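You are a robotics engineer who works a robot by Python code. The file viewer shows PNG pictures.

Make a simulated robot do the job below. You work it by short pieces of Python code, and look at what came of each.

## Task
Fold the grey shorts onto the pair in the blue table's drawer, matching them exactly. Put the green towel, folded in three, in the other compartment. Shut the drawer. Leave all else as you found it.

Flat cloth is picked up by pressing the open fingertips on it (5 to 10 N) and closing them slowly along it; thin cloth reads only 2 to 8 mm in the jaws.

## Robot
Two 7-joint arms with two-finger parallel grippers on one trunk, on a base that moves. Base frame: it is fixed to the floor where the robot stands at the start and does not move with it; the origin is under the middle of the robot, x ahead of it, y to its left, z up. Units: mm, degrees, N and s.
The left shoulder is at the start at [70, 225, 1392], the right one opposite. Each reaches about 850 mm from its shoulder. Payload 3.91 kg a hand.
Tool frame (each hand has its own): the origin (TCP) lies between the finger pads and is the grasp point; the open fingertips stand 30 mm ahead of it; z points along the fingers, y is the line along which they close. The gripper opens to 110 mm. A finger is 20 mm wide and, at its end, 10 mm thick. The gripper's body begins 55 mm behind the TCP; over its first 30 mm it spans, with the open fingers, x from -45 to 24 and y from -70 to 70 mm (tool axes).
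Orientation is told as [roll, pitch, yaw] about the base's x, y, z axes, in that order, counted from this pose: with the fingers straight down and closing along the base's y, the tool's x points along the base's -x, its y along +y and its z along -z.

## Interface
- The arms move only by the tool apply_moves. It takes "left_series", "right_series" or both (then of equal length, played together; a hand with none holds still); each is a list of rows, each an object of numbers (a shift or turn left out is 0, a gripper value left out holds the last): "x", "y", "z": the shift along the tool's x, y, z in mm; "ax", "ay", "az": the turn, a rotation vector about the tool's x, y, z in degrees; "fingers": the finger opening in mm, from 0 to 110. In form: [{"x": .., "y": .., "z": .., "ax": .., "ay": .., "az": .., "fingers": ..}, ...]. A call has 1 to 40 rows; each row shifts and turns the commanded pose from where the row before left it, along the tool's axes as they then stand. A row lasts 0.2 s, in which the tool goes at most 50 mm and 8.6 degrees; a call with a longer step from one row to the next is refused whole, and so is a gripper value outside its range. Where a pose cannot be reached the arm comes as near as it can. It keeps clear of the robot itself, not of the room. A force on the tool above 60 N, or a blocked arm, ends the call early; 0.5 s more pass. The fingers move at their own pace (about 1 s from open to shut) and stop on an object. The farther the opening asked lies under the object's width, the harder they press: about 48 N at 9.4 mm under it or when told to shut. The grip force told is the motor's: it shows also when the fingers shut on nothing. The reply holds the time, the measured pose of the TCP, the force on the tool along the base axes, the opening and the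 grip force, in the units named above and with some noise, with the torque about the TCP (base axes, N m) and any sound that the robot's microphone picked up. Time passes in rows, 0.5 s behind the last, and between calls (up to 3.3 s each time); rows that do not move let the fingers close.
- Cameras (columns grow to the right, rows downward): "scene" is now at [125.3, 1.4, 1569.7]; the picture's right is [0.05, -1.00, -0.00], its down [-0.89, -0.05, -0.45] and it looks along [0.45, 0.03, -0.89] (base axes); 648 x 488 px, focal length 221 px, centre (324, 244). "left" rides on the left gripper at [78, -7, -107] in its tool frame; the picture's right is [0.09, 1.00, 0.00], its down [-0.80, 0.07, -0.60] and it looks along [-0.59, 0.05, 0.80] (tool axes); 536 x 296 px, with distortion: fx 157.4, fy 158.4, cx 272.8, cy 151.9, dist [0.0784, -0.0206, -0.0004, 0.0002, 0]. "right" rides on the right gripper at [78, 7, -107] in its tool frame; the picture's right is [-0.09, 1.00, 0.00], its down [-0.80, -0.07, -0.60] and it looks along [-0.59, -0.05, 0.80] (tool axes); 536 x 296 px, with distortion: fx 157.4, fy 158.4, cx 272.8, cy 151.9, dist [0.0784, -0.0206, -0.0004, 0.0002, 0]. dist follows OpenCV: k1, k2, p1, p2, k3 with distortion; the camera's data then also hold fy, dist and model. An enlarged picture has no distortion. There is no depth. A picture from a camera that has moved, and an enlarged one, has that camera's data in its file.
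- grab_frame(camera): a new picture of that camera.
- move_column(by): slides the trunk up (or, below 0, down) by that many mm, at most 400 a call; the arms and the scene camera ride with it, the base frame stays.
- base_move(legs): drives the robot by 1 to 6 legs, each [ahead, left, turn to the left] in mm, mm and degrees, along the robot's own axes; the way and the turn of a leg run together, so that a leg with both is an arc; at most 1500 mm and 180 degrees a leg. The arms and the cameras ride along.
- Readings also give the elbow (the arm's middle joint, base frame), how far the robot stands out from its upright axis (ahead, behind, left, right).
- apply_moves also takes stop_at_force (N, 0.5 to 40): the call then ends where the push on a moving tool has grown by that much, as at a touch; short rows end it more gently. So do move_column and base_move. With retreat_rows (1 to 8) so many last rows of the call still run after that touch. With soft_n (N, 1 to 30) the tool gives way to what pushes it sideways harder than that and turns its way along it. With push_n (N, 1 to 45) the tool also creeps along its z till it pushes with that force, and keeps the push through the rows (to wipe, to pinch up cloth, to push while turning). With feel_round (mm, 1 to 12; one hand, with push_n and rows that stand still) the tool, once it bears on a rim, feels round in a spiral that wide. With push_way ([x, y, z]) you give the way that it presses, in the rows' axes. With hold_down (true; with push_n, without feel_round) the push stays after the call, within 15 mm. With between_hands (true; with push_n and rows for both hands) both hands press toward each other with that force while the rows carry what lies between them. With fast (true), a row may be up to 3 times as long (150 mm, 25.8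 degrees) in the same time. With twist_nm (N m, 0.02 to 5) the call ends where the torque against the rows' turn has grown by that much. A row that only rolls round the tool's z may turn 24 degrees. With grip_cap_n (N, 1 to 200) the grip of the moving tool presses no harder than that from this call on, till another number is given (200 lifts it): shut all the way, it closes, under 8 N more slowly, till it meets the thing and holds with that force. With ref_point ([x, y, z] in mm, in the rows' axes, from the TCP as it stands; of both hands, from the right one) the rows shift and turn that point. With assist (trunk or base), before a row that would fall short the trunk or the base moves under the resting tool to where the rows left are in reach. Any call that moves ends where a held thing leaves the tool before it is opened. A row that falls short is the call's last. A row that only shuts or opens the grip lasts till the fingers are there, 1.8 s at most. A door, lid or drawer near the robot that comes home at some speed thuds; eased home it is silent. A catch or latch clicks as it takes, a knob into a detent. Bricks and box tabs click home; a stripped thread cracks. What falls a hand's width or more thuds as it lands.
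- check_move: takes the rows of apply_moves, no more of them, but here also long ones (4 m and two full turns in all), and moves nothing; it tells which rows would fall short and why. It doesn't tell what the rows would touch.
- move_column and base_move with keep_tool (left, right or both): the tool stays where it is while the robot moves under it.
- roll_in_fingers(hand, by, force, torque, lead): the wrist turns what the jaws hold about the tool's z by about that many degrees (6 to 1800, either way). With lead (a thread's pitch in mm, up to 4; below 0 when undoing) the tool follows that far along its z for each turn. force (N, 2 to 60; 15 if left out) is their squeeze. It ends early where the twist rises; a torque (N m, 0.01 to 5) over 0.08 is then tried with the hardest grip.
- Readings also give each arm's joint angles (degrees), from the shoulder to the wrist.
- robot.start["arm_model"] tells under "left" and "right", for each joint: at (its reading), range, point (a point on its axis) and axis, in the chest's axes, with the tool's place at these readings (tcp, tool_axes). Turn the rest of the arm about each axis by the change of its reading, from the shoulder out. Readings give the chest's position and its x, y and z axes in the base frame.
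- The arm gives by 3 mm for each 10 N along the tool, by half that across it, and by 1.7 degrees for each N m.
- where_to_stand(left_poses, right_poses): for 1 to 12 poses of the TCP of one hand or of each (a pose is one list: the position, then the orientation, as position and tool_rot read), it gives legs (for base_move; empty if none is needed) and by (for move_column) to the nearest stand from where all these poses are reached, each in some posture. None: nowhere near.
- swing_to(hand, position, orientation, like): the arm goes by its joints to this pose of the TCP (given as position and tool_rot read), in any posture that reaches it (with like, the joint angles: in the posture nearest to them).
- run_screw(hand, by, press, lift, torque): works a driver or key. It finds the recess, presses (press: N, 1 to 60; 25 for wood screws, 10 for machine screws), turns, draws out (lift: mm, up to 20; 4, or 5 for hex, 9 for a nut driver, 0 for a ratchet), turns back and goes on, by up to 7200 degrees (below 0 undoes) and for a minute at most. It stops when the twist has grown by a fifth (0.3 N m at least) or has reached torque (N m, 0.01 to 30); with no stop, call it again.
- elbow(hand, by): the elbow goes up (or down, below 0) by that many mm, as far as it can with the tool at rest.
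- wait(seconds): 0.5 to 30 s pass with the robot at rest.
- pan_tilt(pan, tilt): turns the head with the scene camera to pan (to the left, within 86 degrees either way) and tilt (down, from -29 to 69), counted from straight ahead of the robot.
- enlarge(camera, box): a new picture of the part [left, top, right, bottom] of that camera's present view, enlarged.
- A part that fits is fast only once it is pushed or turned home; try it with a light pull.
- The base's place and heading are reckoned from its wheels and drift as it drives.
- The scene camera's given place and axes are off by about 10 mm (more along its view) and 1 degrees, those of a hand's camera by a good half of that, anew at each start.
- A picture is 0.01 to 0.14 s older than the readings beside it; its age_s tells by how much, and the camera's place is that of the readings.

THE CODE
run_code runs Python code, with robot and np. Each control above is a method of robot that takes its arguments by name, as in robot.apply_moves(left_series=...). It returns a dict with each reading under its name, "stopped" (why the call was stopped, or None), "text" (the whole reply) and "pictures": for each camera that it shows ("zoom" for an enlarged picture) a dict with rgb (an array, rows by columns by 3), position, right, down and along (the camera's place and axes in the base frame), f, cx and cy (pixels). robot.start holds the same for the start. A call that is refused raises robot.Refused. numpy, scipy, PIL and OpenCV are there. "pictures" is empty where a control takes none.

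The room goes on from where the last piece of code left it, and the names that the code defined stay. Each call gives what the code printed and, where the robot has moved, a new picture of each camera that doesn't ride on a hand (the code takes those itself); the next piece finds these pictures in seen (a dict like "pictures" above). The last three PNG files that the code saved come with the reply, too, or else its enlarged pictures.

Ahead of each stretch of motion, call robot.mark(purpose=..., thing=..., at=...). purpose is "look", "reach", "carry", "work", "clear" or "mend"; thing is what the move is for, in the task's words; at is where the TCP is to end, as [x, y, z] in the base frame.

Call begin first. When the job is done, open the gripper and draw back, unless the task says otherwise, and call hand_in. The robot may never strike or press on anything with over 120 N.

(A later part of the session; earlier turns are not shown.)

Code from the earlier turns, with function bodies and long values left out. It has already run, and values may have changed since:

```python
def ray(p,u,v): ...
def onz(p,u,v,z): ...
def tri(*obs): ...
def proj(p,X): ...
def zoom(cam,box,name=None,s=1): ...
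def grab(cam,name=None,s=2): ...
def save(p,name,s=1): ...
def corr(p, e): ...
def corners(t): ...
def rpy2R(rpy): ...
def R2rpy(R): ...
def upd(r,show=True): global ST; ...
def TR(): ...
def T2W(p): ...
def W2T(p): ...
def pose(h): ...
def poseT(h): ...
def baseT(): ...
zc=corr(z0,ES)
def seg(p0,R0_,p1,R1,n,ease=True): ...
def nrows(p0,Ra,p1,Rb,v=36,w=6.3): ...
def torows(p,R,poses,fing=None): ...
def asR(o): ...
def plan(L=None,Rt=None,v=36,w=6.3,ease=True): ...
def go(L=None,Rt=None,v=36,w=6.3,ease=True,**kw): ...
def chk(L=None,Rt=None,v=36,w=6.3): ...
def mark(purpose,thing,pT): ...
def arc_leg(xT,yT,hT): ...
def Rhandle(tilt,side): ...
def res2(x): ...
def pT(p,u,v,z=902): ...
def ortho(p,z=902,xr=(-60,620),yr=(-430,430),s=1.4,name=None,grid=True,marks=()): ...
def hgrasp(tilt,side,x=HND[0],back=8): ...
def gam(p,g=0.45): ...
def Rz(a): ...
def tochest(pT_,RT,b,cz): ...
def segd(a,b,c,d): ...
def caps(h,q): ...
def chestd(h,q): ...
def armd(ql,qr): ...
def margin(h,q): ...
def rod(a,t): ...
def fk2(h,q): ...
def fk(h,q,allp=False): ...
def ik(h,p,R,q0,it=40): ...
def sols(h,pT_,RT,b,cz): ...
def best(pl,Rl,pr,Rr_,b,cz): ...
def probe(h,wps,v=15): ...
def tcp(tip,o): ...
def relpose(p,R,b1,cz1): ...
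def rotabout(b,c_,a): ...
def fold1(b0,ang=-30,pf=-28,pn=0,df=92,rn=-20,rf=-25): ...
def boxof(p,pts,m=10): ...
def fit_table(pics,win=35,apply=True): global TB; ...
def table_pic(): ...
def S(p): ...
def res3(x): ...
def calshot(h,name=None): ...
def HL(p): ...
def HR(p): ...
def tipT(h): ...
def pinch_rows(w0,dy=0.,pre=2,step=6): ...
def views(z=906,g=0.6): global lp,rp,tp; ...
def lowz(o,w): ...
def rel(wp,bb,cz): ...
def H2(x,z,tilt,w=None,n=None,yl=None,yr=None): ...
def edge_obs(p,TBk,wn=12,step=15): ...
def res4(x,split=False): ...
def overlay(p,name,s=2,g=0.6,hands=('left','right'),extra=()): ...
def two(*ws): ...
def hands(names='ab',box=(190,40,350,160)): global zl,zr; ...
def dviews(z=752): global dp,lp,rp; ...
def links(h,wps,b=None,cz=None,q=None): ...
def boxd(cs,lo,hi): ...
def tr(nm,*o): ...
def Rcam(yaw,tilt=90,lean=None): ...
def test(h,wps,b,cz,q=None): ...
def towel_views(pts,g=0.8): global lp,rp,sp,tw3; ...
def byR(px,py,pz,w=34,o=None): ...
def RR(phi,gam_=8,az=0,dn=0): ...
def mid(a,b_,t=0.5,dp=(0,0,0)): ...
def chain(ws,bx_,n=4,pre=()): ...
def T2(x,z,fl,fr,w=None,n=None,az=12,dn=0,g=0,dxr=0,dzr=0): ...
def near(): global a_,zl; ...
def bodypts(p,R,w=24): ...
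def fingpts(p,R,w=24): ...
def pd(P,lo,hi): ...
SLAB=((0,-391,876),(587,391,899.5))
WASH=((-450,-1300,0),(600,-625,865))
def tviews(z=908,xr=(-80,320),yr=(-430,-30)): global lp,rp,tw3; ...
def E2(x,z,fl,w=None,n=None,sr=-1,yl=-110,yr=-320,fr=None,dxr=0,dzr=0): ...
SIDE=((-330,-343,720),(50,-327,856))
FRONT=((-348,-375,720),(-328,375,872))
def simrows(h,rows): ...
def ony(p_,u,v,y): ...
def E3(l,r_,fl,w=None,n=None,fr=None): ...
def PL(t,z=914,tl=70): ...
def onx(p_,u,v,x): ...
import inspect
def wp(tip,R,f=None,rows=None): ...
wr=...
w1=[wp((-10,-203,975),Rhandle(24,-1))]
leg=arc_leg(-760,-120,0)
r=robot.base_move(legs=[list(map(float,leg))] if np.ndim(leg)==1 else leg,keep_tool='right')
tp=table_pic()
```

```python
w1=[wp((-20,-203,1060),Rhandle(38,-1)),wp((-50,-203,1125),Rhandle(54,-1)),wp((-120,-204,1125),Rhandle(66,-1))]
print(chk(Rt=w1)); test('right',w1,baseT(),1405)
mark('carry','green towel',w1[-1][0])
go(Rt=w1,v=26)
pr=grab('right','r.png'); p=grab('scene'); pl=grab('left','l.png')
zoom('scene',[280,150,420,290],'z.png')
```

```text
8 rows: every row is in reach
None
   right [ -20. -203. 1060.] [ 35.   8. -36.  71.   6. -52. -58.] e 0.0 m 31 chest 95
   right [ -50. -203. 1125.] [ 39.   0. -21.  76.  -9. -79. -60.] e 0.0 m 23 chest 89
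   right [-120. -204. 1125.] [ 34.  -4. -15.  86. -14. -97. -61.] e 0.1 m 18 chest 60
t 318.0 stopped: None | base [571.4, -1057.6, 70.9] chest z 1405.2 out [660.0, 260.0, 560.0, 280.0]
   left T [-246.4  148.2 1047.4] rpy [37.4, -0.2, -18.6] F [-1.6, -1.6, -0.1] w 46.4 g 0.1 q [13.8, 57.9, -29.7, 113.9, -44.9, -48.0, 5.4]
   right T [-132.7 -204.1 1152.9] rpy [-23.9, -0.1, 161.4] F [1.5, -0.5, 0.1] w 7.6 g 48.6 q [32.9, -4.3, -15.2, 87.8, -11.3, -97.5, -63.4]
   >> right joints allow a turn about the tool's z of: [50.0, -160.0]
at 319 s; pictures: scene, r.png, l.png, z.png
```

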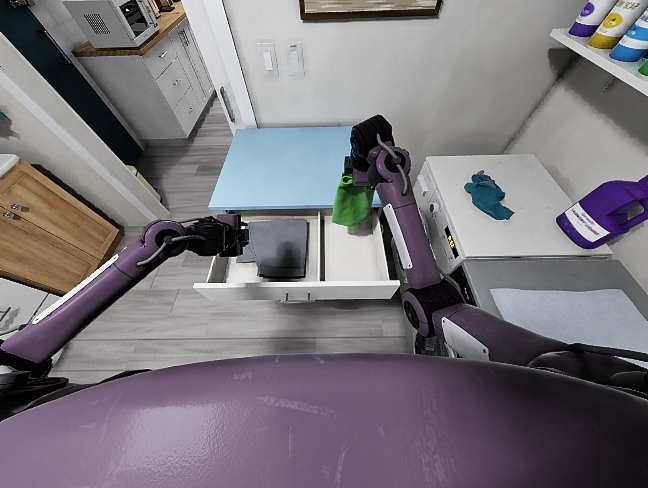

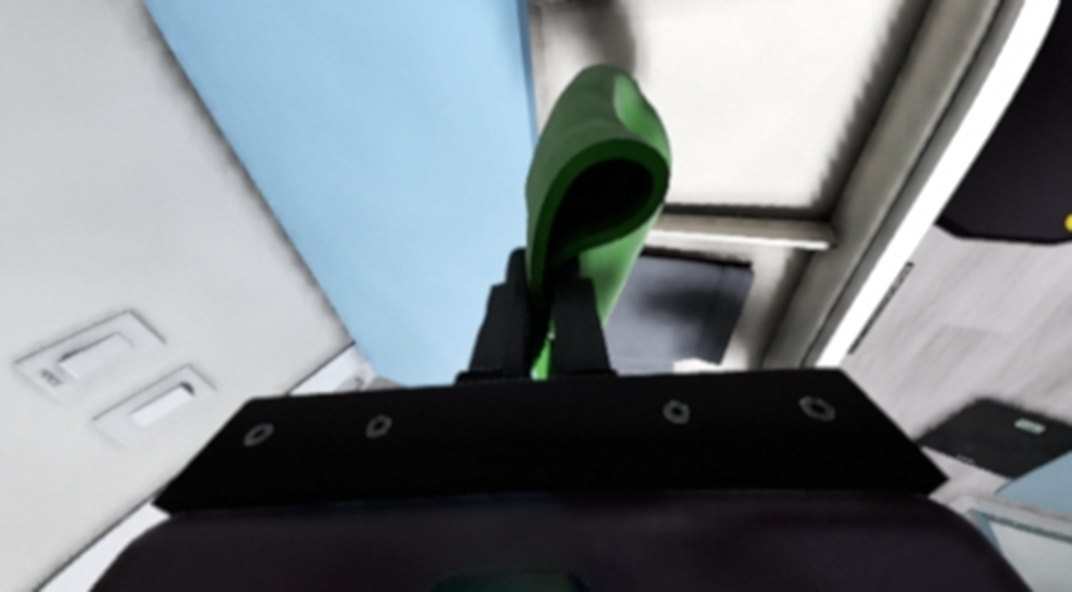

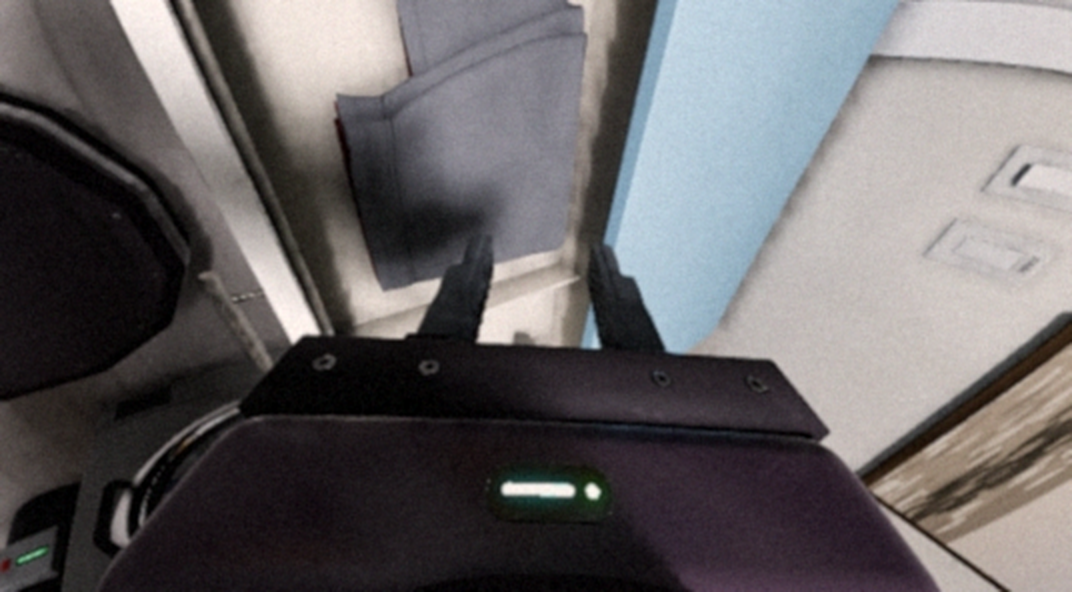

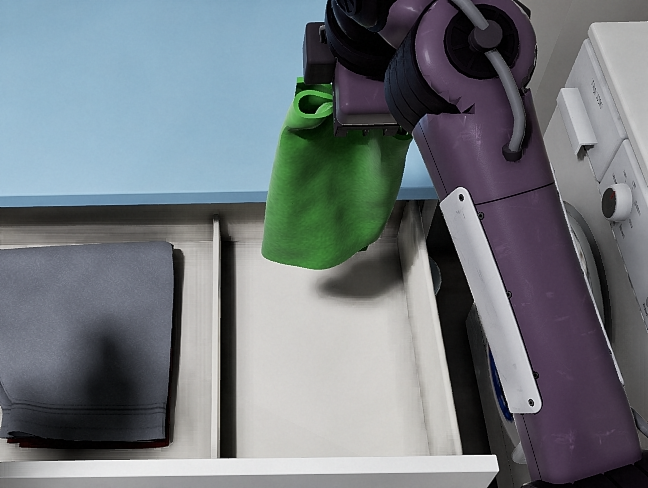

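```python
z=zoom('scene',[315,160,395,240],'z.png')
print(z['rgb'].shape)
def onz(p,u,v,z): return np.round(pT(p,u,v,z))
for zz in (890,905,920):
    print(zz,[onz(p,u,v,zz) for u,v in [(332,223),(347,227),(361,222),(371,210)]])
print(proj(pr,np.array([-110,-204,905.])), proj(pr,np.array([-110,-270,905.])), proj(pr,np.array([-80,-270,905.])))
hz=zoom('right',[230,10,370,150],'hz.png')
```

```text
(488, 648, 3)
Traceback (most recent call last):
  File "code10", line 17, in pT
    def pT(p,u,v,z=902): return W2T(onz(p,u,v,z))
                                    ~~~^^^^^^^^^
  File "code160", line 3, in onz
    def onz(p,u,v,z): return np.round(pT(p,u,v,z))
                                      ~~^^^^^^^^^
  File "code10", line 17, in pT
    def pT(p,u,v,z=902): return W2T(onz(p,u,v,z))
                                    ~~~^^^^^^^^^
  File "code160", line 3, in onz
    def onz(p,u,v,z): return np.round(pT(p,u,v,z))
                                      ~~^^^^^^^^^
RecursionError: maximum recursion depth exceeded
at 321 s; pictures: z.png
```

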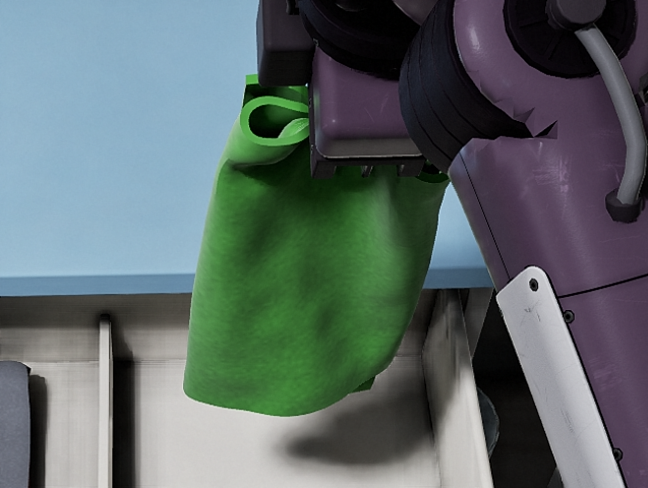

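```python
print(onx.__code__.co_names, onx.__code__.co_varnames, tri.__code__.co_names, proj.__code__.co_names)
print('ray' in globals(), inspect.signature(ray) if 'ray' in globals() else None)
print(ray(p,324,244))
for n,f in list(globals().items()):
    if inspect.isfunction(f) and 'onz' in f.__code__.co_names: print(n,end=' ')
```

```text
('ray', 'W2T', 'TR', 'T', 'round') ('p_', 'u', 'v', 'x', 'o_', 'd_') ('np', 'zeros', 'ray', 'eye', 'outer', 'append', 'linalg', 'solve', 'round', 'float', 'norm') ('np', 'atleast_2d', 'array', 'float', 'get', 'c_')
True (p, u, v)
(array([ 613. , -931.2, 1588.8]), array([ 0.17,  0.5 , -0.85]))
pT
at 321 s; pictures: none, as the robot has not moved
```

```python
def onz(p,u,v,z):
    o,d=ray(p,u,v); return o+d*((z-o[2])/d[2])
print(pT(p,209,207,899.5),pT(p,392,207,899.5))
for zz in (890,905,920):
    print(zz,[np.round(pT(z,u,v,zz)) for u,v in [(185,392),(285,415),(350,392),(375,385)]])
for P in ([-110,-204,905.],[-110,-270,905.],[-80,-270,905.]): print(P,proj(pr,T2W(np.array(P))))
hz=zoom('right',[230,10,370,150],'hz.png')
```

```text
[-23.55 351.65 899.5 ] [ -25.49 -396.92  899.5 ]
890 [array([-106., -151.,  890.]), array([-124., -214.,  890.]), array([-106., -257.,  890.]), array([-100., -274.,  890.])]
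905 [array([-117., -150.,  905.]), array([-135., -212.,  905.]), array([-117., -254.,  905.]), array([-112., -270.,  905.])]
920 [array([-128., -149.,  920.]), array([-146., -210.,  920.]), array([-128., -251.,  920.]), array([-123., -267.,  920.])]
[-110, -204, 905.0] [[313.56  76.84]]
[-110, -270, 905.0] [[316.82  33.32]]
[-80, -270, 905.0] [[299.55  35.23]]
at 321 s; pictures: hz.png
```

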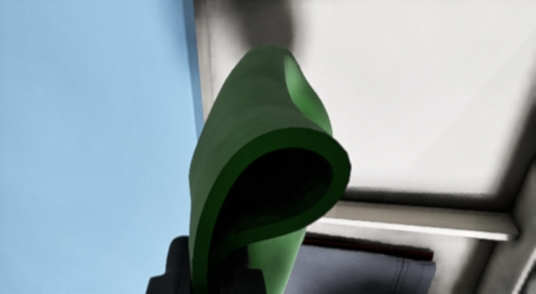

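```python
for tip,t in [((-195,-200,765),70),((-205,-200,765),72),((-215,-200,770),75),((-225,-200,775),80),((-175,-200,796),66)]:
    w=wp(tip,Rhandle(t,-1)); B=bodypts(w[0],w[1],46)
    print(tip,t,[round(float(np.min(pd(B,*bx))),0) for bx in (FRONT,SIDE,SLAB)])
w1=[wp((-95,-201,1080),Rhandle(64,-1)),wp((-44,-200,1000),Rhandle(60,-1)),wp((-40,-200,962),Rhandle(60,-1),None,2),wp((-66,-200,940),Rhandle(60,-1)),wp((-98,-200,908),Rhandle(60,-1))]
print(chk(Rt=w1)); test('right',w1,baseT(),1405)
mark('carry','green towel',w1[-1][0])
go(Rt=w1,v=22)
pr=grab('right','r.png'); p=grab('scene'); 
z=zoom('scene',[300,170,420,300],'z.png')
```

```text
(-195, -200, 765) 70 [18.0, 31.0, 158.0]
(-205, -200, 765) 72 [15.0, 32.0, 165.0]
(-215, -200, 770) 75 [16.0, 36.0, 170.0]
(-225, -200, 775) 80 [15.0, 42.0, 171.0]
(-175, -200, 796) 66 [41.0, 47.0, 146.0]
10 rows: every row is in reach
None
   right [ -95. -201. 1080.] [ 34.  -2. -18.  78. -11. -86. -62.] e 0.1 m 21 chest 66
   right [ -44. -200. 1000.] [ 39.  -1. -24.  57.  -7. -66. -60.] e 0.0 m 22 chest 86
   right [ -40. -200.  962.] [ 41.  -2. -25.  49.  -6. -59. -60.] e 0.0 m 21 chest 88
   right [ -66. -200.  940.] [ 35.  -0. -27.  55.  -5. -59. -59.] e 0.0 m 23 chest 72
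   right [ -98. -200.  908.] [ 29.   2. -30.  60.  -3. -58. -58.] e 0.0 m 25 chest 58
t 324.8 stopped: None | base [571.4, -1057.6, 70.9] chest z 1404.8 out [680.0, 260.0, 560.0, 300.0]
   left T [-246.7  148.1 1047.6] rpy [37.5, -0.2, -18.6] F [-0.6, -1.7, -1.2] w 46.4 g 0.0 q [13.8, 58.0, -29.6, 113.9, -45.0, -48.0, 5.5]
   right T [-112.2 -201.   933.1] rpy [-30.1, 0.3, 161.2] F [2.8, -0.3, -0.6] w 7.6 g 47.6 q [27.7, 2.0, -29.3, 61.6, -0.7, -58.4, -60.3]
   >> right joints allow a turn about the tool's z of: [50.0, -240.0]
at 325 s; pictures: scene, r.png, z.png
```

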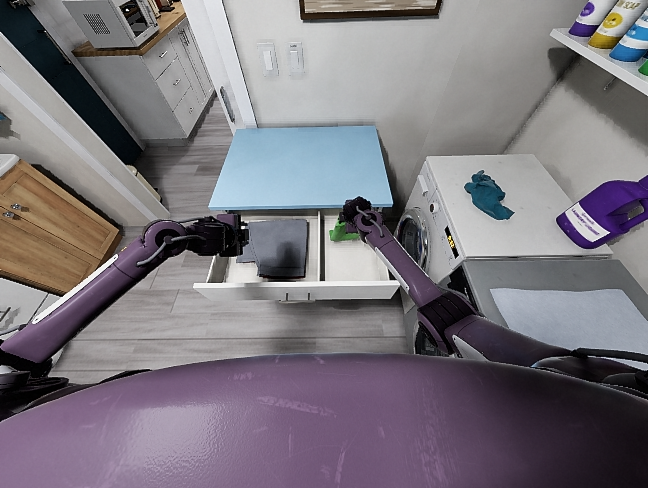

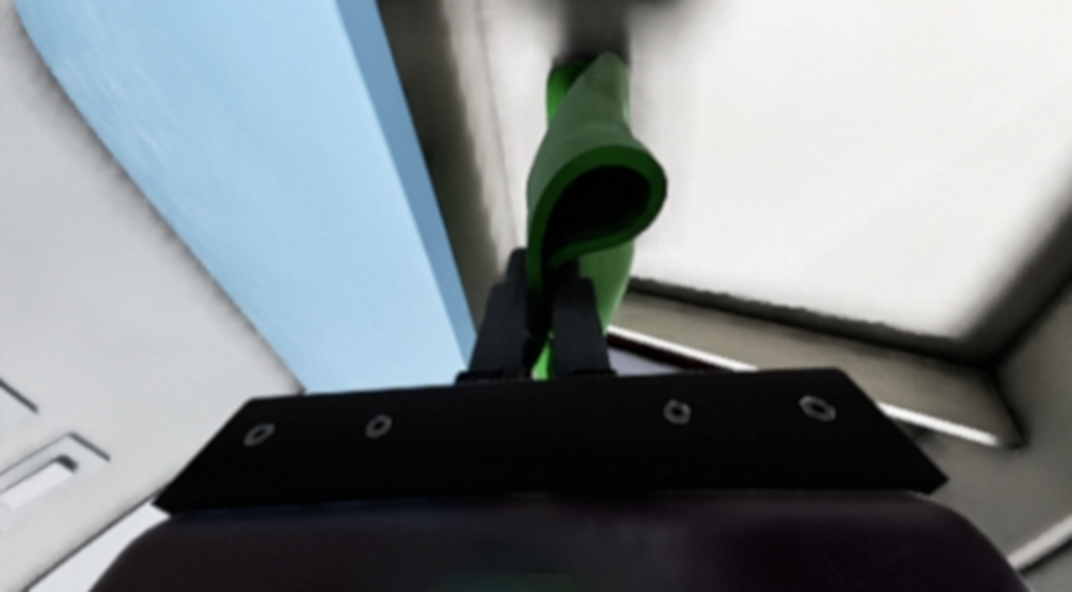

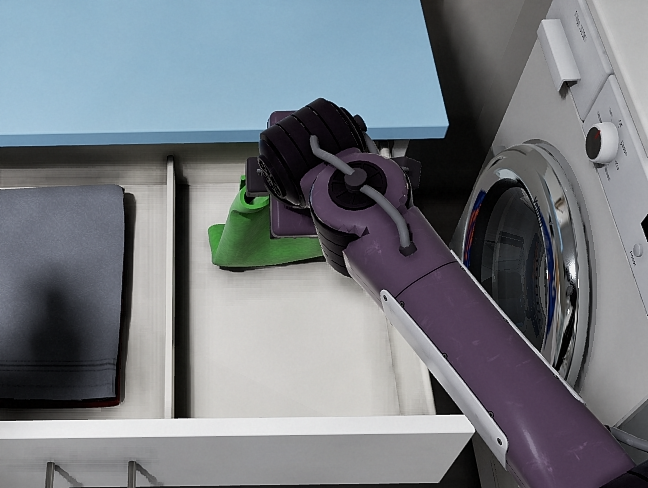

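```python
for uv in [(208,228),(224,224),(212,263),(235,267),(320,258)]:
    print(uv,np.round(pT(z,*uv,745)))
for uv in [(550,68),(580,58),(612,52),(628,66),(546,105)]:
    print(uv,np.round(pT(pr,uv[0]/2,uv[1]/2,745)))
z2=zoom('scene',[320,205,380,255],'z.png')
hz=zoom('right',[240,0,350,100],'hz.png')
pl=grab('left','l.png')
```

```text
(208, 228) [ -35. -142.  745.]
(224, 224) [ -29. -162.  745.]
(212, 263) [ -86. -146.  745.]
(235, 267) [ -92. -174.  745.]
(320, 258) [ -79. -278.  745.]
(550, 68) [ -13. -275.  745.]
(580, 58) [ -40. -278.  745.]
(612, 52) [ -65. -279.  745.]
(628, 66) [ -77. -271.  745.]
(546, 105) [  -7. -251.  745.]
at 325 s; pictures: z.png, hz.png, l.png
```

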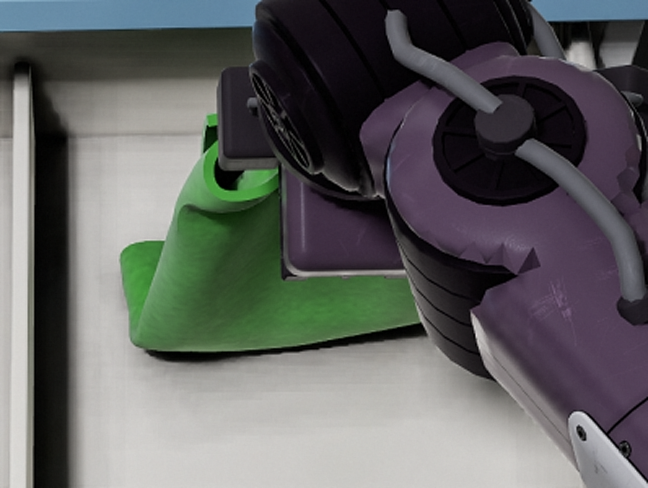

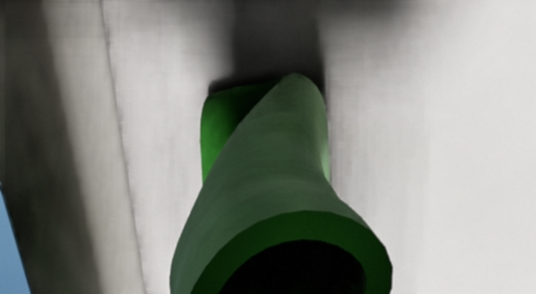

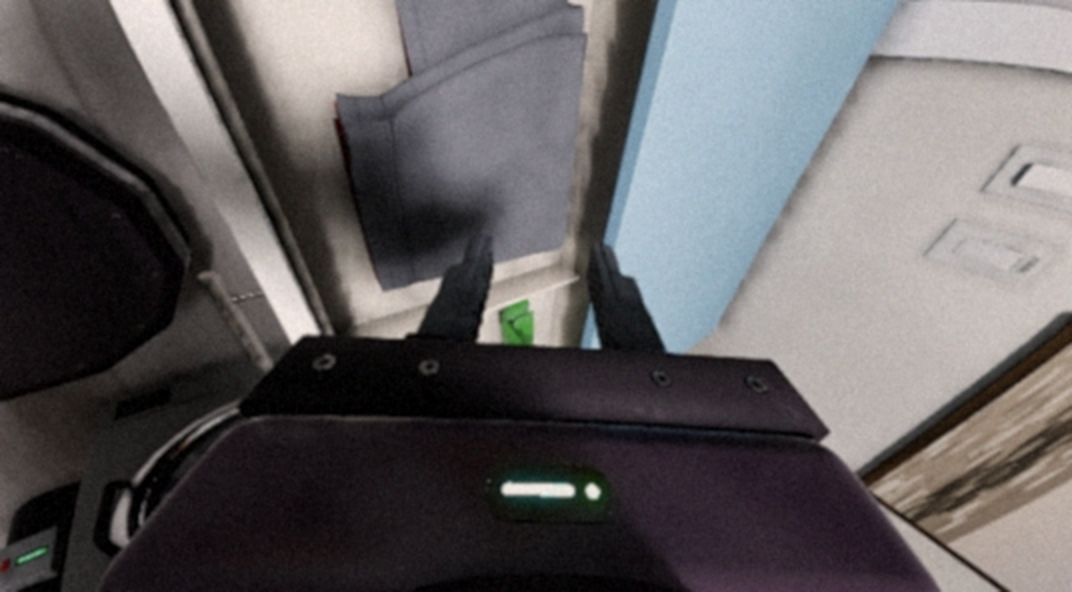

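```python
w1=[wp((-150,-201,851),Rhandle(66,-1)),wp((-192,-202,800),Rhandle(72,-1)),wp((-213,-202,769),Rhandle(76,-1))]
for w in w1:
    B=bodypts(w[0],w[1],46); print([round(float(np.min(pd(B,*bx))),0) for bx in (FRONT,SIDE,SLAB)])
print(chk(Rt=w1)); test('right',w1,baseT(),1405)
for q_,e,cs in links('right',w1): print([round(float(boxd(cs,*bx))) if np.ndim(boxd(cs,*bx))==0 else np.round(boxd(cs,*bx)) for bx in (FRONT,SIDE,WASH)])
```

```text
[84.0, 96.0, 134.0]
[37.0, 55.0, 152.0]
[19.0, 34.0, 166.0]
6 rows: every row is in reach
None
   right [-150. -201.  851.] [ 23.   1. -29.  59.  -2. -58. -60.] e 0.1 m 24 chest 41
   right [-192. -202.  800.] [ 21.   0. -28.  55.  -3. -57. -60.] e 0.1 m 23 chest 32
   right [-213. -202.  769.] [ 21.  -1. -27.  48.  -4. -56. -60.] e 0.0 m 22 chest 27
[74, 106, 340]
[28, 65, 327]
[12, 42, 323]
at 325 s; pictures: scene
```

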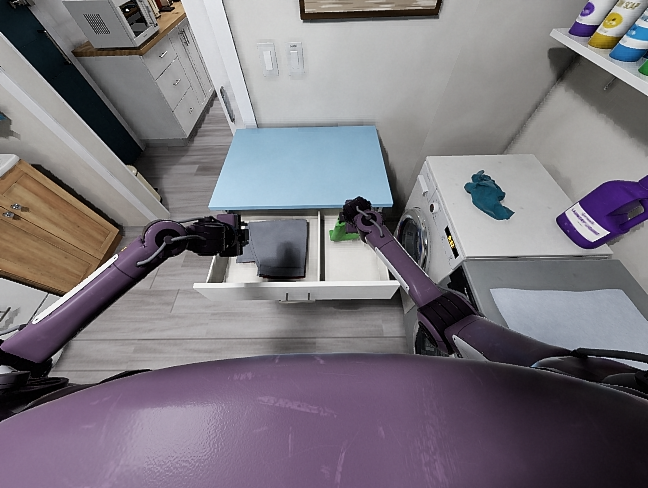

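```python
e=pT(z,300,417.5,872); print(e, pT(z,300,434,872))
assert e[0]<-320
mark('carry','green towel',w1[-1][0])
go(Rt=w1,v=22)
pr=grab('right','r.png'); p=grab('scene'); 
z=zoom('scene',[300,190,420,300],'z.png');pl=grab('left','l.png')
```

```text
[-337.48 -219.58  872.  ] [-353.46 -218.39  872.  ]
t 327.6 stopped: None | base [571.4, -1057.6, 70.9] chest z 1404.8 out [580.0, 260.0, 560.0, 290.0]
   left T [-246.4  148.  1047.6] rpy [37.5, -0.2, -18.6] F [-0.5, -1.6, -0.7] w 46.4 g 0.1 q [13.9, 57.9, -29.6, 113.9, -45.1, -48.1, 5.4]
   right T [-220.9 -200.7  798.9] rpy [-14.4, -0.2, 161.3] F [1.2, 1.2, 0.4] w 7.6 g 47.9 q [20.0, -0.1, -27.9, 51.6, -4.9, -56.1, -58.4]
   >> right joints allow a turn about the tool's z of: [40.0, -240.0]
at 328 s; pictures: scene, r.png, z.png, l.png
```

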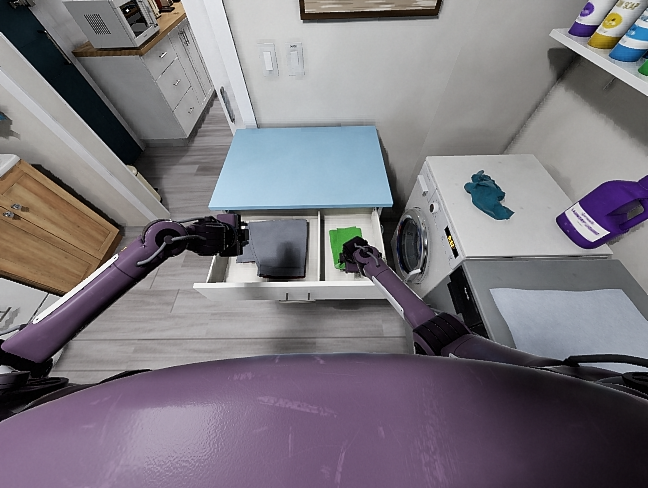

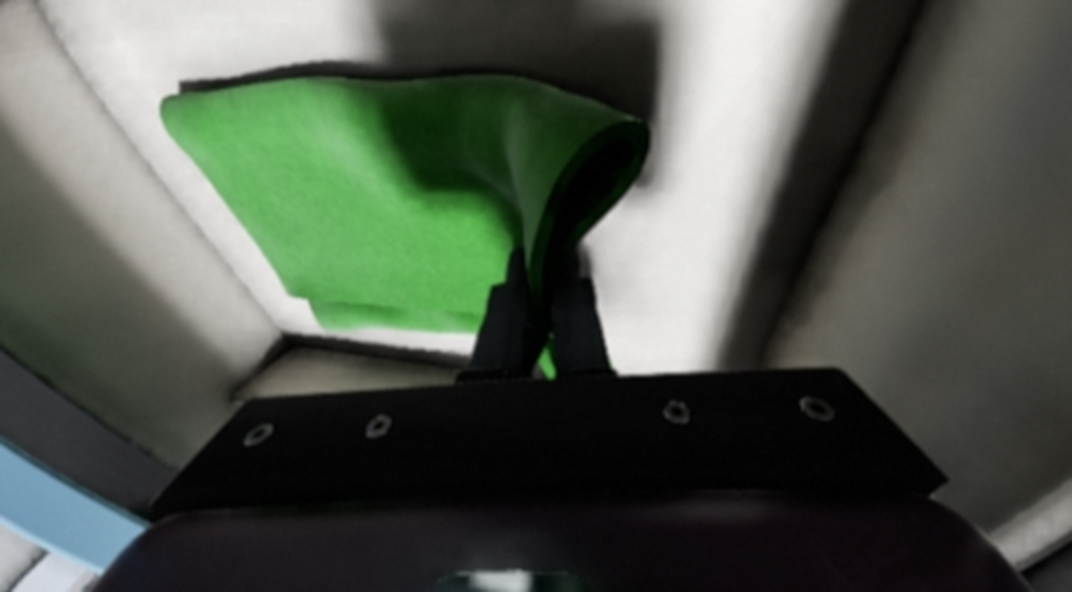

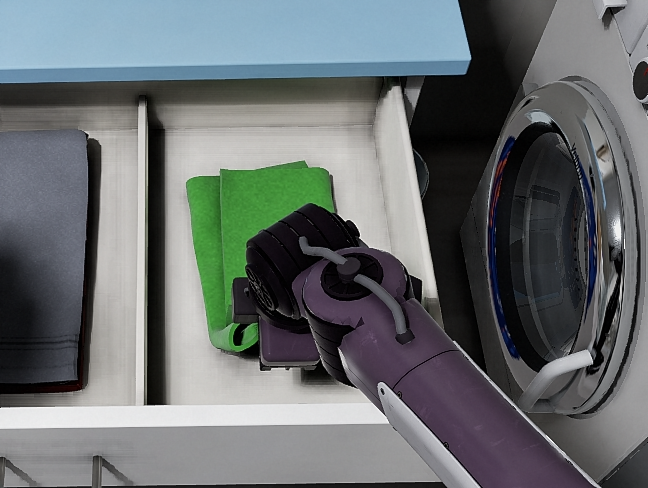

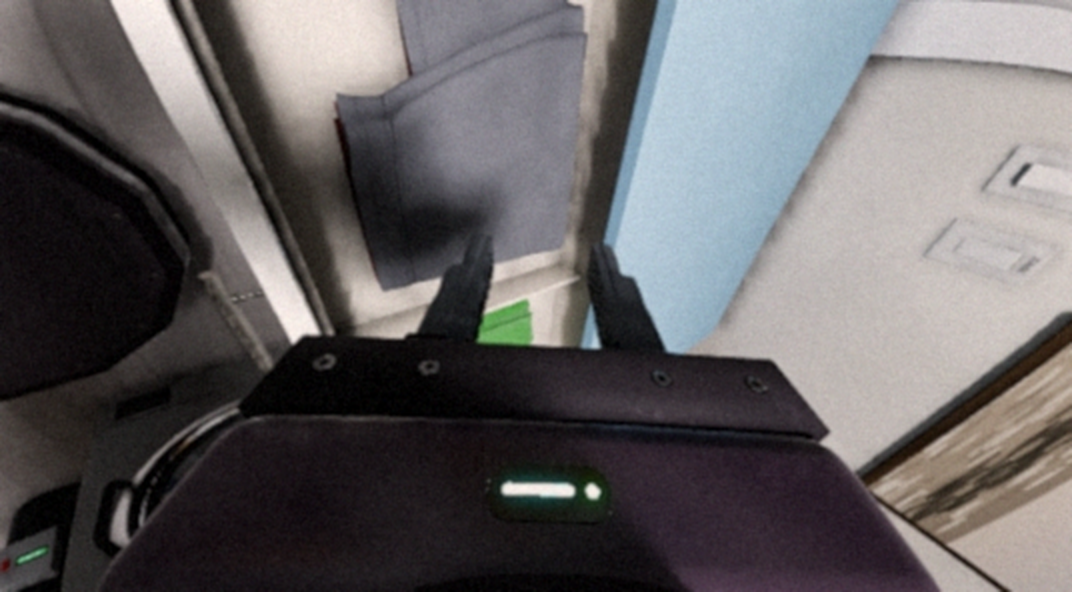

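```python
R76=Rhandle(76,-1)
w1=[wp((-213,-202,769),R76,66,3),wp((-224,-202,812),R76,66,3),wp((-250,-208,870),Rhandle(72,-1),66),wp((-330,-270,1000),Rhandle(58,-1),66)]
for w in w1:
    B=bodypts(w[0],w[1],66); print([round(float(np.min(pd(B,*bx))),0) for bx in (FRONT,SIDE,SLAB)])
print(chk(Rt=w1)); test('right',w1,baseT(),1405)
for q_,e,cs in links('right',w1): print([round(float(boxd(cs,*bx))) for bx in (FRONT,SIDE,WASH)])
mark('clear','green towel',w1[-1][0])
go(Rt=w1,v=30)
pr=grab('right','r.png'); p=grab('scene'); 
z=zoom('scene',[300,190,420,300],'z.png')
```

```text
[19.0, 34.0, 166.0]
[16.0, 69.0, 177.0]
[57.0, 119.0, 222.0]
[184.0, 210.0, 379.0]
13 rows: every row is in reach
None
   right [-213. -202.  769.] [ 22.  -1. -27.  48.  -5. -55. -59.] e 0.0 m 22 chest 29
   right [-224. -202.  812.] [ 16.   2. -27.  64.  -7. -65. -58.] e 0.3 m 25 chest 35
   right [-250. -208.  870.] [  8.   7. -28.  85.  -6. -72. -56.] e 0.0 m 30 chest 47
   right [-330. -270. 1000.] [-14.  28. -25. 126.  -1. -74. -53.] e 0.0 m 18 chest 49
[12, 42, 323]
[10, 78, 330]
[44, 101, 341]
[116, 143, 350]
t 331.8 stopped: None | base [571.4, -1057.6, 70.9] chest z 1404.7 out [560.0, 260.0, 560.0, 430.0]
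   left T [-246.6  147.7 1047.7] rpy [37.5, -0.2, -18.6] F [-1.5, -1.5, -1.5] w 46.4 g 0.0 q [14.0, 57.8, -29.7, 113.6, -45.1, -48.0, 5.3]
   right T [-344.1 -271.  1025.5] rpy [-31.6, 0.1, 161.2] F [1.9, -0.8, 0.3] w 65.7 g 0.0 q [-13.7, 27.8, -24.8, 126.7, 0.1, -74.9, -53.7]
   >> right joints allow a turn about the tool's z of: [150.0, -260.0]
at 332 s; pictures: scene, r.png, z.png
```

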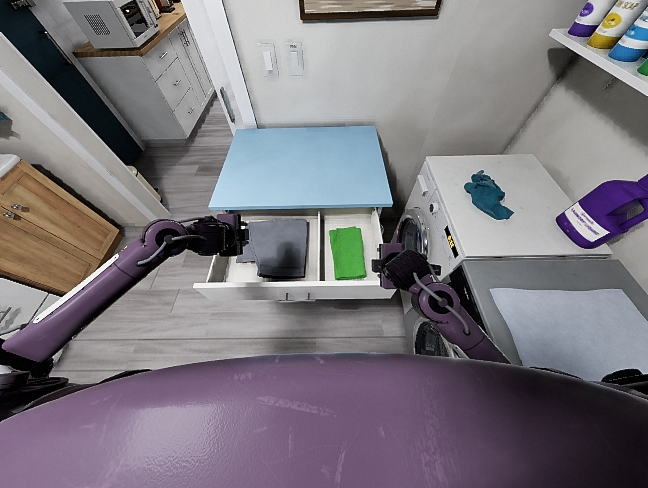

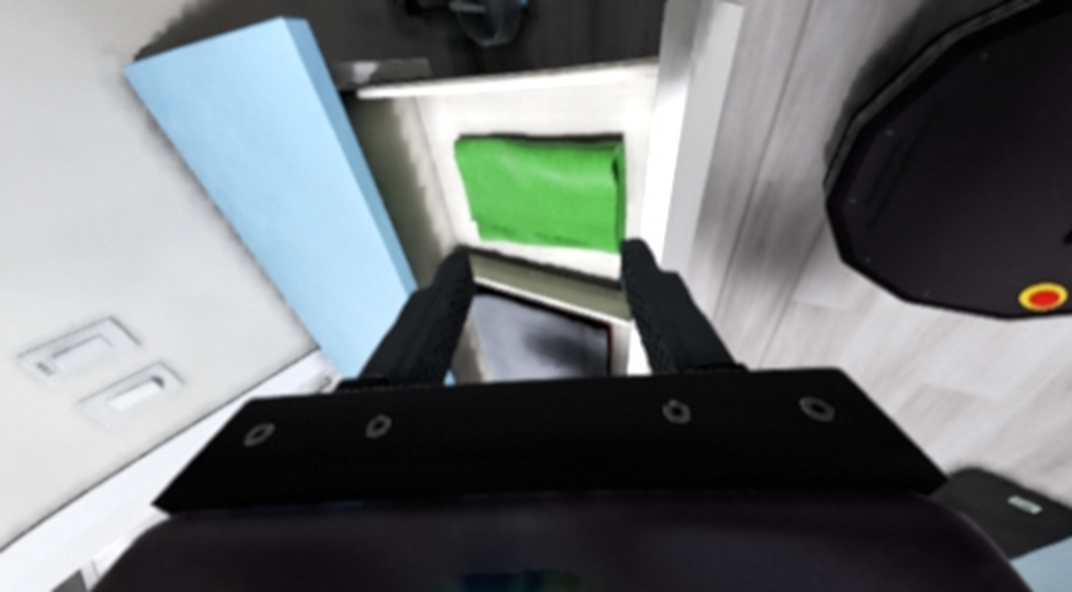

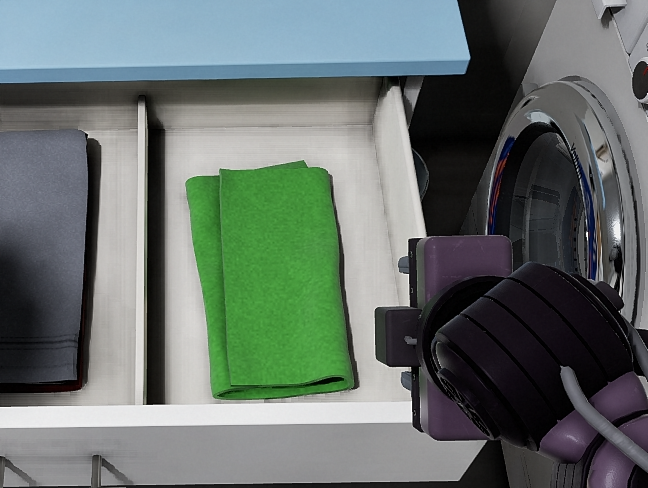

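```python
for nm,uv in dict(FL=(187,179),flapFL=(220,169),innerFR=(304,161),FR=(329,170),NL=(213,398),flapNL=(230,385),NR=(355,386)).items():
    print(nm,np.round(pT(z,*uv,748)))
z1=zoom('scene',[225,200,400,310],'z1.png')
o=ortho(z1,748,(-340,60),(-340,340),1.9,'o.png')
z3=zoom('scene',[318,218,378,288],'z3.png',2)
```

```text
FL [ -35. -143.  748.]
flapFL [ -22. -178.  748.]
innerFR [ -12. -268.  748.]
FR [ -24. -293.  748.]
NL [-281. -163.  748.]
flapNL [-268. -179.  748.]
NR [-269. -294.  748.]
at 332 s; pictures: z1.png, o.png, z3.png
```

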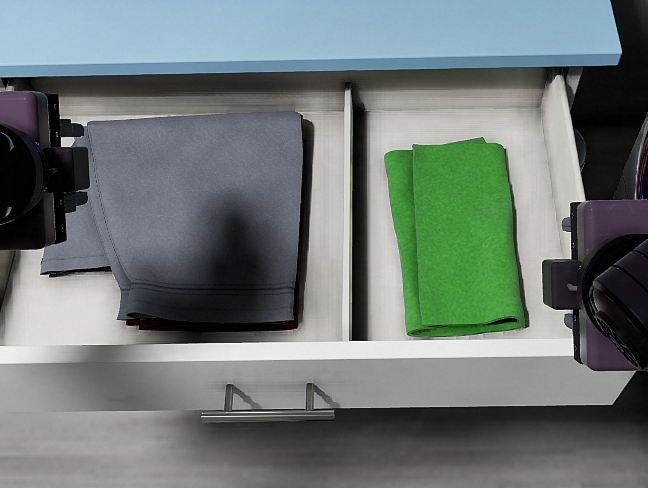

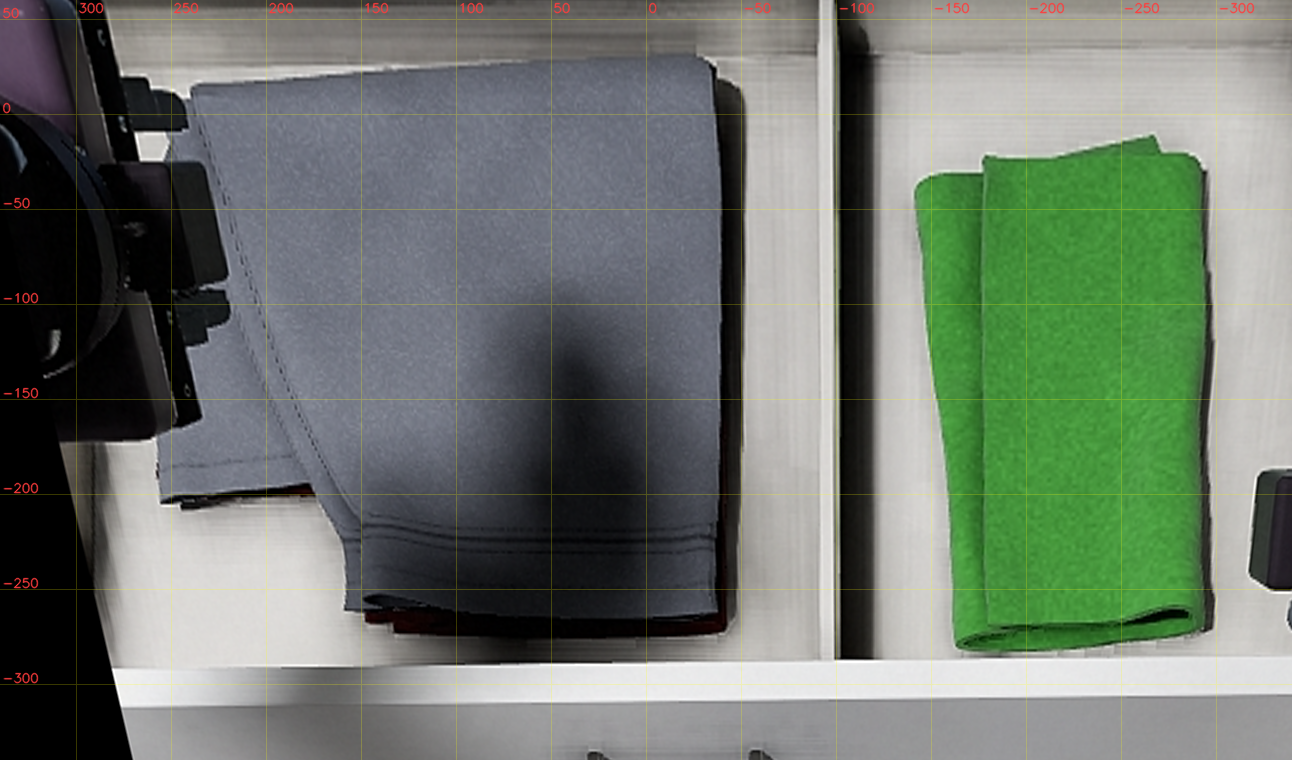

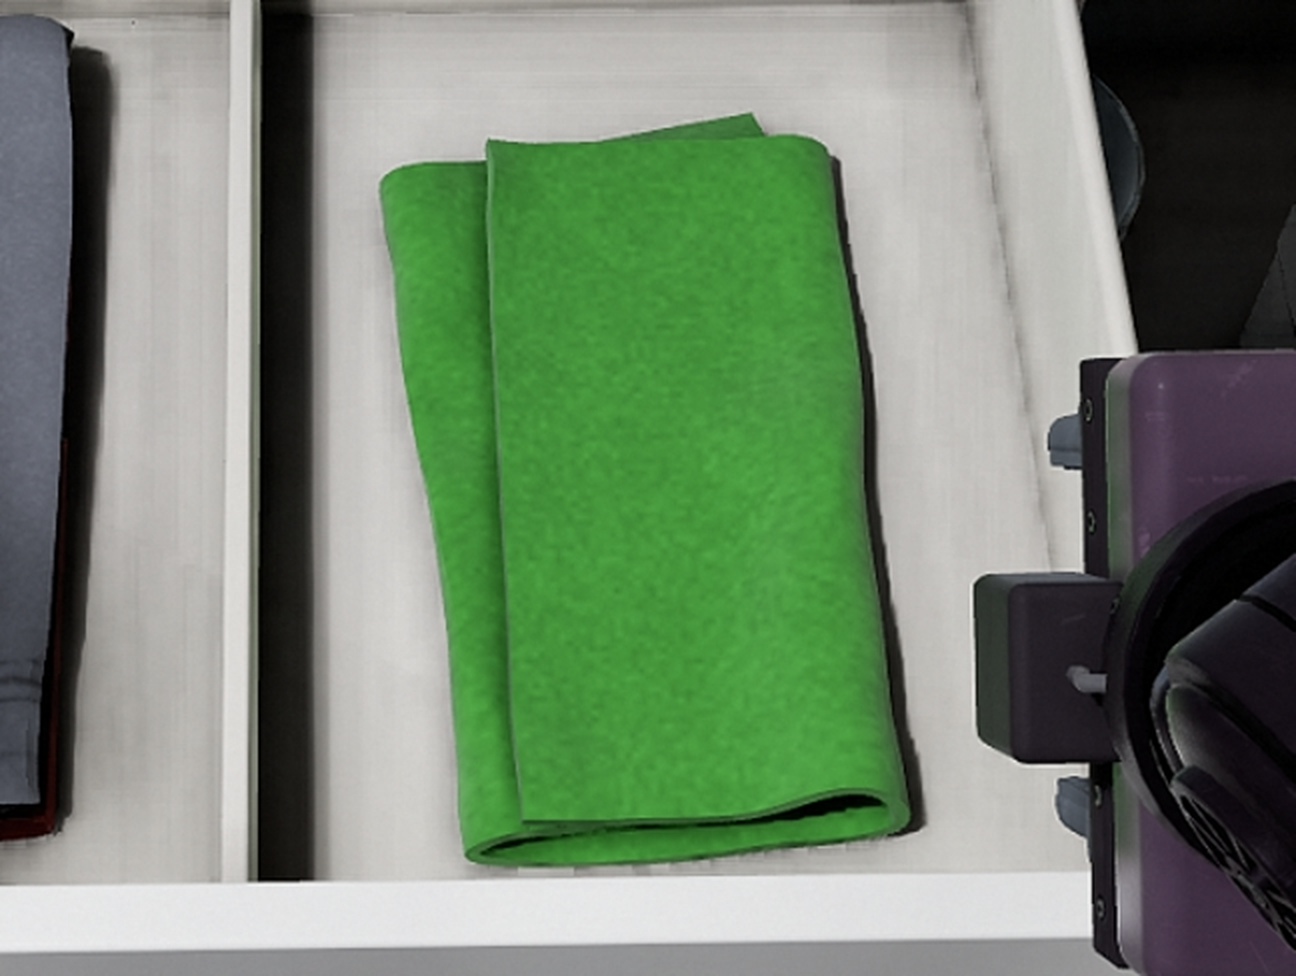

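```python
print(baseT(),tipT('left'),tipT('right'))
zh=zoom('scene',[268,275,328,315],'zh.png')
pl=grab('left','l.png'); 
for nm,uv in dict(L=(202,416),R=(334,414)).items(): print(nm,np.round(pT(z1,*uv,806.5),1))
print('table edge',np.round(pT(z1,324,62,899.5),1),'panel',np.round(pT(z1,270,343,872),1),np.round(pT(z1,270,360,872),1))
Rh=Rhandle(30,1)
def hpose(bx,f,back=0,rows=None,y=10):
    P=np.array([bx,y,806.5])-(11+back)*Rh[:,2]
    return (P,Rh,f) if rows is None else (P,Rh,f,rows)
wl=[(np.array([-400,95,990.]),Rhandle(44,1),46),hpose(-383,46,75),hpose(-383,46),hpose(-200,0),hpose(-34,0)]
test('left',wl,baseT(),1405)
print(chk(L=wl))
```

```text
[-763.19 -116.61   -0.35] [-228.38  147.68 1023.9 ] [-328.41 -271.09  999.95]
L [-388.    41.6  806.5]
R [-386.5  -86.2  806.5]
table edge [-19.  -71.8 899.5] panel [-339.7  -27.9  872. ] [-356.3  -28.9  872. ]
   left [-378.   95.  969.] [ -8.  63. -60. 128.  40. -48. -47.] e 0.0 m 16 chest 46
   left [-431.   10.  834.] [-10.  30. -75.  88.  65. -16. -56.] e 0.0 m 19 chest 95
   left [-367.   10.  797.] [ -3.  25. -72.  75.  55. -17. -49.] e 0.1 m 29 chest 105
   left [-184.   10.  797.] [ 17.  14. -64.  52.  34. -16. -41.] e 0.0 m 37 chest 85
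   left [-18.  10. 797.] [   1.  -19. -143.    6.   10.   35.   60.] e 807.4 m 4 chest -18
24 rows: left hand would fall short: row 22, 23, 24 (row 22: the arm is stretched; short by 4.0 mm and 0.0 degrees; the last pose is in reach with the trunk moved by -150.0 mm; with assist the robot looks for a place from which the rows are in reach)
None
at 332 s; pictures: scene, zh.png, l.png
```

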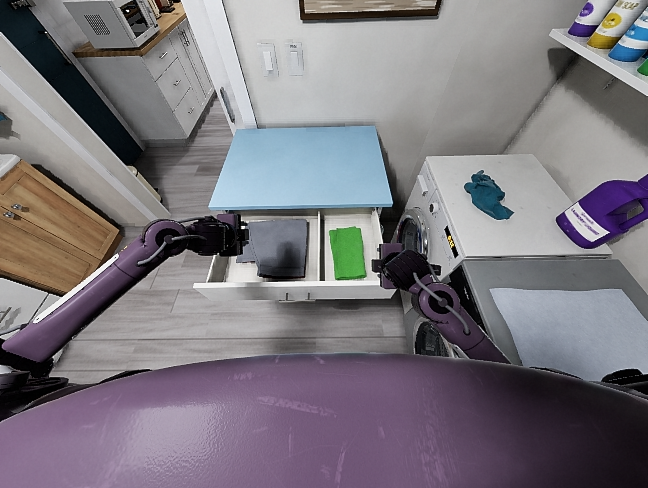

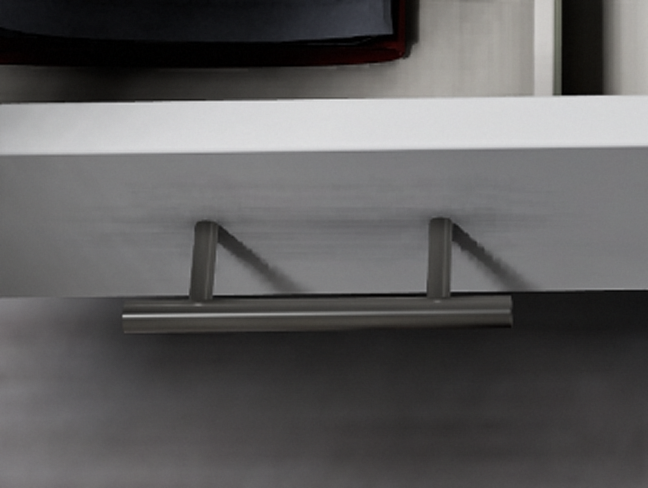

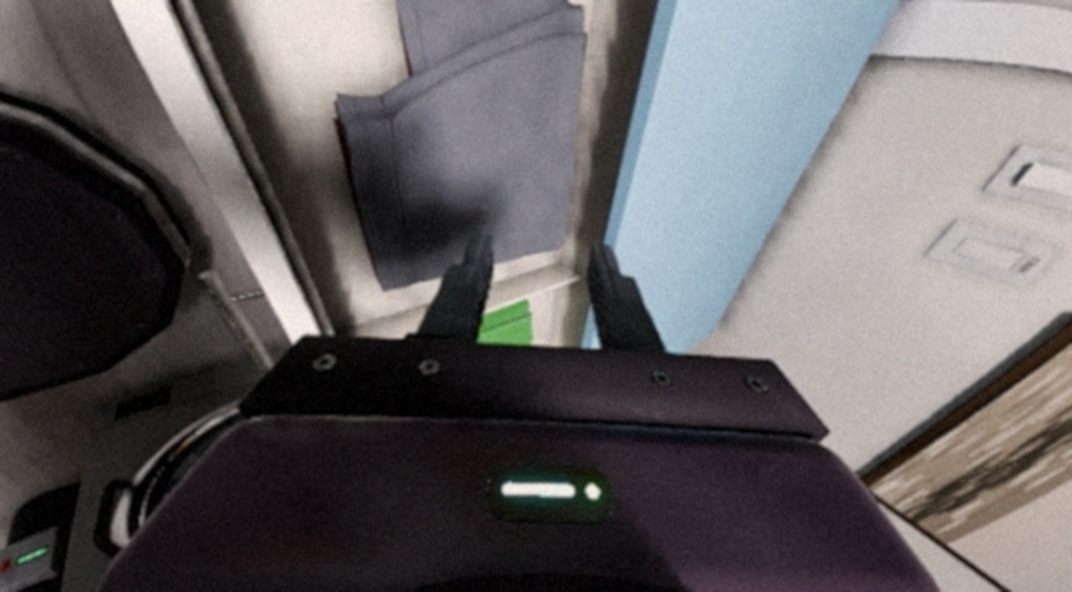

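```python
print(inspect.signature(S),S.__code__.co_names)
zc=S([268,275,328,315]) if 'box' in inspect.signature(S).parameters or len(inspect.signature(S).parameters)>0 else None
for nm,uv in dict(L=(122,317),R=(512,311)).items(): print(nm,np.round(pT(zc,*uv,806.5),1))
print('panel',np.round(pT(zc,320,99,872),1),np.round(pT(zc,320,151,872),1))
def tipwp(w): return w
for cz in (1300,1270,1240):
    print(cz)
    ws=[hpose(-383,46,75),hpose(-383,46),hpose(-290,0),hpose(-200,0),hpose(-110,0),hpose(-34,0),hpose(-14,0)]
    test('left',[(np.array([-400,95,cz-415.]),Rhandle(44,1),46)]+ws,baseT(),cz)
```

```text
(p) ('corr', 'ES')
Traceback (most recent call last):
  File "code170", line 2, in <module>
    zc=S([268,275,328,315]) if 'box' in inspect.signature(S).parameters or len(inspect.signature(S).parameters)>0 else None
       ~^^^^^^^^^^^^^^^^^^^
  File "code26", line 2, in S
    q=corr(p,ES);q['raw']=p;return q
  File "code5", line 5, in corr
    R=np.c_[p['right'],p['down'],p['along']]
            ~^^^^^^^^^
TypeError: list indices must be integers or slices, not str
at 332 s; pictures: none, as the robot has not moved
```

```python
zc=S(zh)
for nm,uv in dict(L=(122,317),R=(512,311)).items(): print(nm,np.round(pT(zc,*uv,806.5),1))
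print('panel',np.round(pT(zc,320,99,872),1),np.round(pT(zc,320,151,872),1),'table edge',np.round(pT(S(z1),324,62,899.5),1))
for nm,uv in dict(FL=(187,179),flapFL=(220,169),innerFR=(304,161),FR=(329,170),NL=(213,398),flapNL=(230,385),NR=(355,386)).items():
    print(nm,np.round(pT(S(z),*uv,748)),end=' ')
print()
for cz in (1300,1270,1240):
    print(cz)
    ws=[hpose(-383,46,75),hpose(-383,46),hpose(-290,0),hpose(-200,0),hpose(-110,0),hpose(-34,0),hpose(-14,0)]
    test('left',[(np.array([-400,95,cz-415.]),Rhandle(44,1),46)]+ws,baseT(),cz)
```

```text
L [-382.6   66.8  806.5]
R [-382.3  -65.   806.5]
panel [-332.6   -5.4  872. ] [-350.5   -6.4  872. ] table edge [ -4.7 -52.  899.5]
FL [ -23. -121.  748.] flapFL [ -11. -156.  748.] innerFR [  -2. -247.  748.] FR [ -15. -273.  748.] NL [-274. -141.  748.] flapNL [-261. -157.  748.] NR [-264. -273.  748.] 
1300
   left [-378.   95.  864.] [ -8.  63. -60. 128.  40. -48. -47.] e 0.0 m 16 chest 46
   left [-431.   10.  834.] [ -5.  40. -85. 112.  77. -26. -70.] e 0.0 m 7 chest 40
   left [-367.   10.  797.] [  2.  37. -81. 101.  66. -31. -59.] e 0.2 m 18 chest 73
   left [-274.   10.  797.] [ 11.  35. -75.  94.  51. -36. -51.] e 0.0 m 33 chest 85
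   left [-184.   10.  797.] [ 19.  30. -69.  82.  35. -36. -43.] e 0.2 m 49 chest 112
   left [-94.  10. 797.] [ 29.  21. -64.  64.  23. -31. -37.] e 0.0 m 44 chest 123
   left [-18.  10. 797.] [ 39.  10. -62.  40.  15. -21. -34.] e 0.0 m 33 chest 108
   left [  2.  10. 797.] [ 43.   4. -62.  29.  13. -17. -33.] e 0.1 m 27 chest 105
1270
   left [-378.   95.  834.] [ -8.  63. -60. 128.  40. -48. -47.] e 0.0 m 16 chest 46
   left [-431.   10.  834.] [ -7.  41. -83. 119.  79. -26. -76.] e 0.2 m 5 chest 18
   left [-367.   10.  797.] [  0.  39. -78. 108.  67. -32. -65.] e 0.0 m 17 chest 52
   left [-274.   10.  797.] [ 10.  36. -72. 100.  51. -38. -55.] e 0.0 m 33 chest 70
   left [-184.   10.  797.] [ 18.  31. -66.  89.  35. -39. -46.] e 0.0 m 49 chest 107
   left [-94.  10. 797.] [ 27.  23. -61.  72.  22. -34. -41.] e 0.0 m 46 chest 127
   left [-18.  10. 797.] [ 37.  13. -58.  50.  14. -26. -38.] e 0.0 m 36 chest 118
   left [  2.  10. 797.] [ 41.  10. -57.  42.  12. -23. -37.] e 0.0 m 33 chest 114
1240
   left [-378.   95.  804.] [ -8.  63. -60. 128.  40. -48. -47.] e 0.0 m 16 chest 46
   left [-431.   10.  834.] [-11.  41. -79. 125.  79. -26. -83.] e 0.1 m 5 chest -10
   left [-367.   10.  797.] [ -3.  40. -75. 114.  67. -33. -71.] e 0.0 m 17 chest 31
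   left [-274.   10.  797.] [  7.  37. -68. 106.  51. -40. -61.] e 0.0 m 33 chest 53
   left [-184.   10.  797.] [ 16.  32. -61.  94.  34. -41. -51.] e 0.0 m 50 chest 99
   left [-94.  10. 797.] [ 25.  24. -56.  78.  21. -38. -45.] e 0.0 m 47 chest 127
   left [-18.  10. 797.] [ 35.  15. -53.  58.  13. -31. -43.] e 0.0 m 38 chest 122
   left [  2.  10. 797.] [ 39.  12. -53.  51.  11. -28. -42.] e 0.0 m 35 chest 119
at 332 s; pictures: none, as the robot has not moved
```

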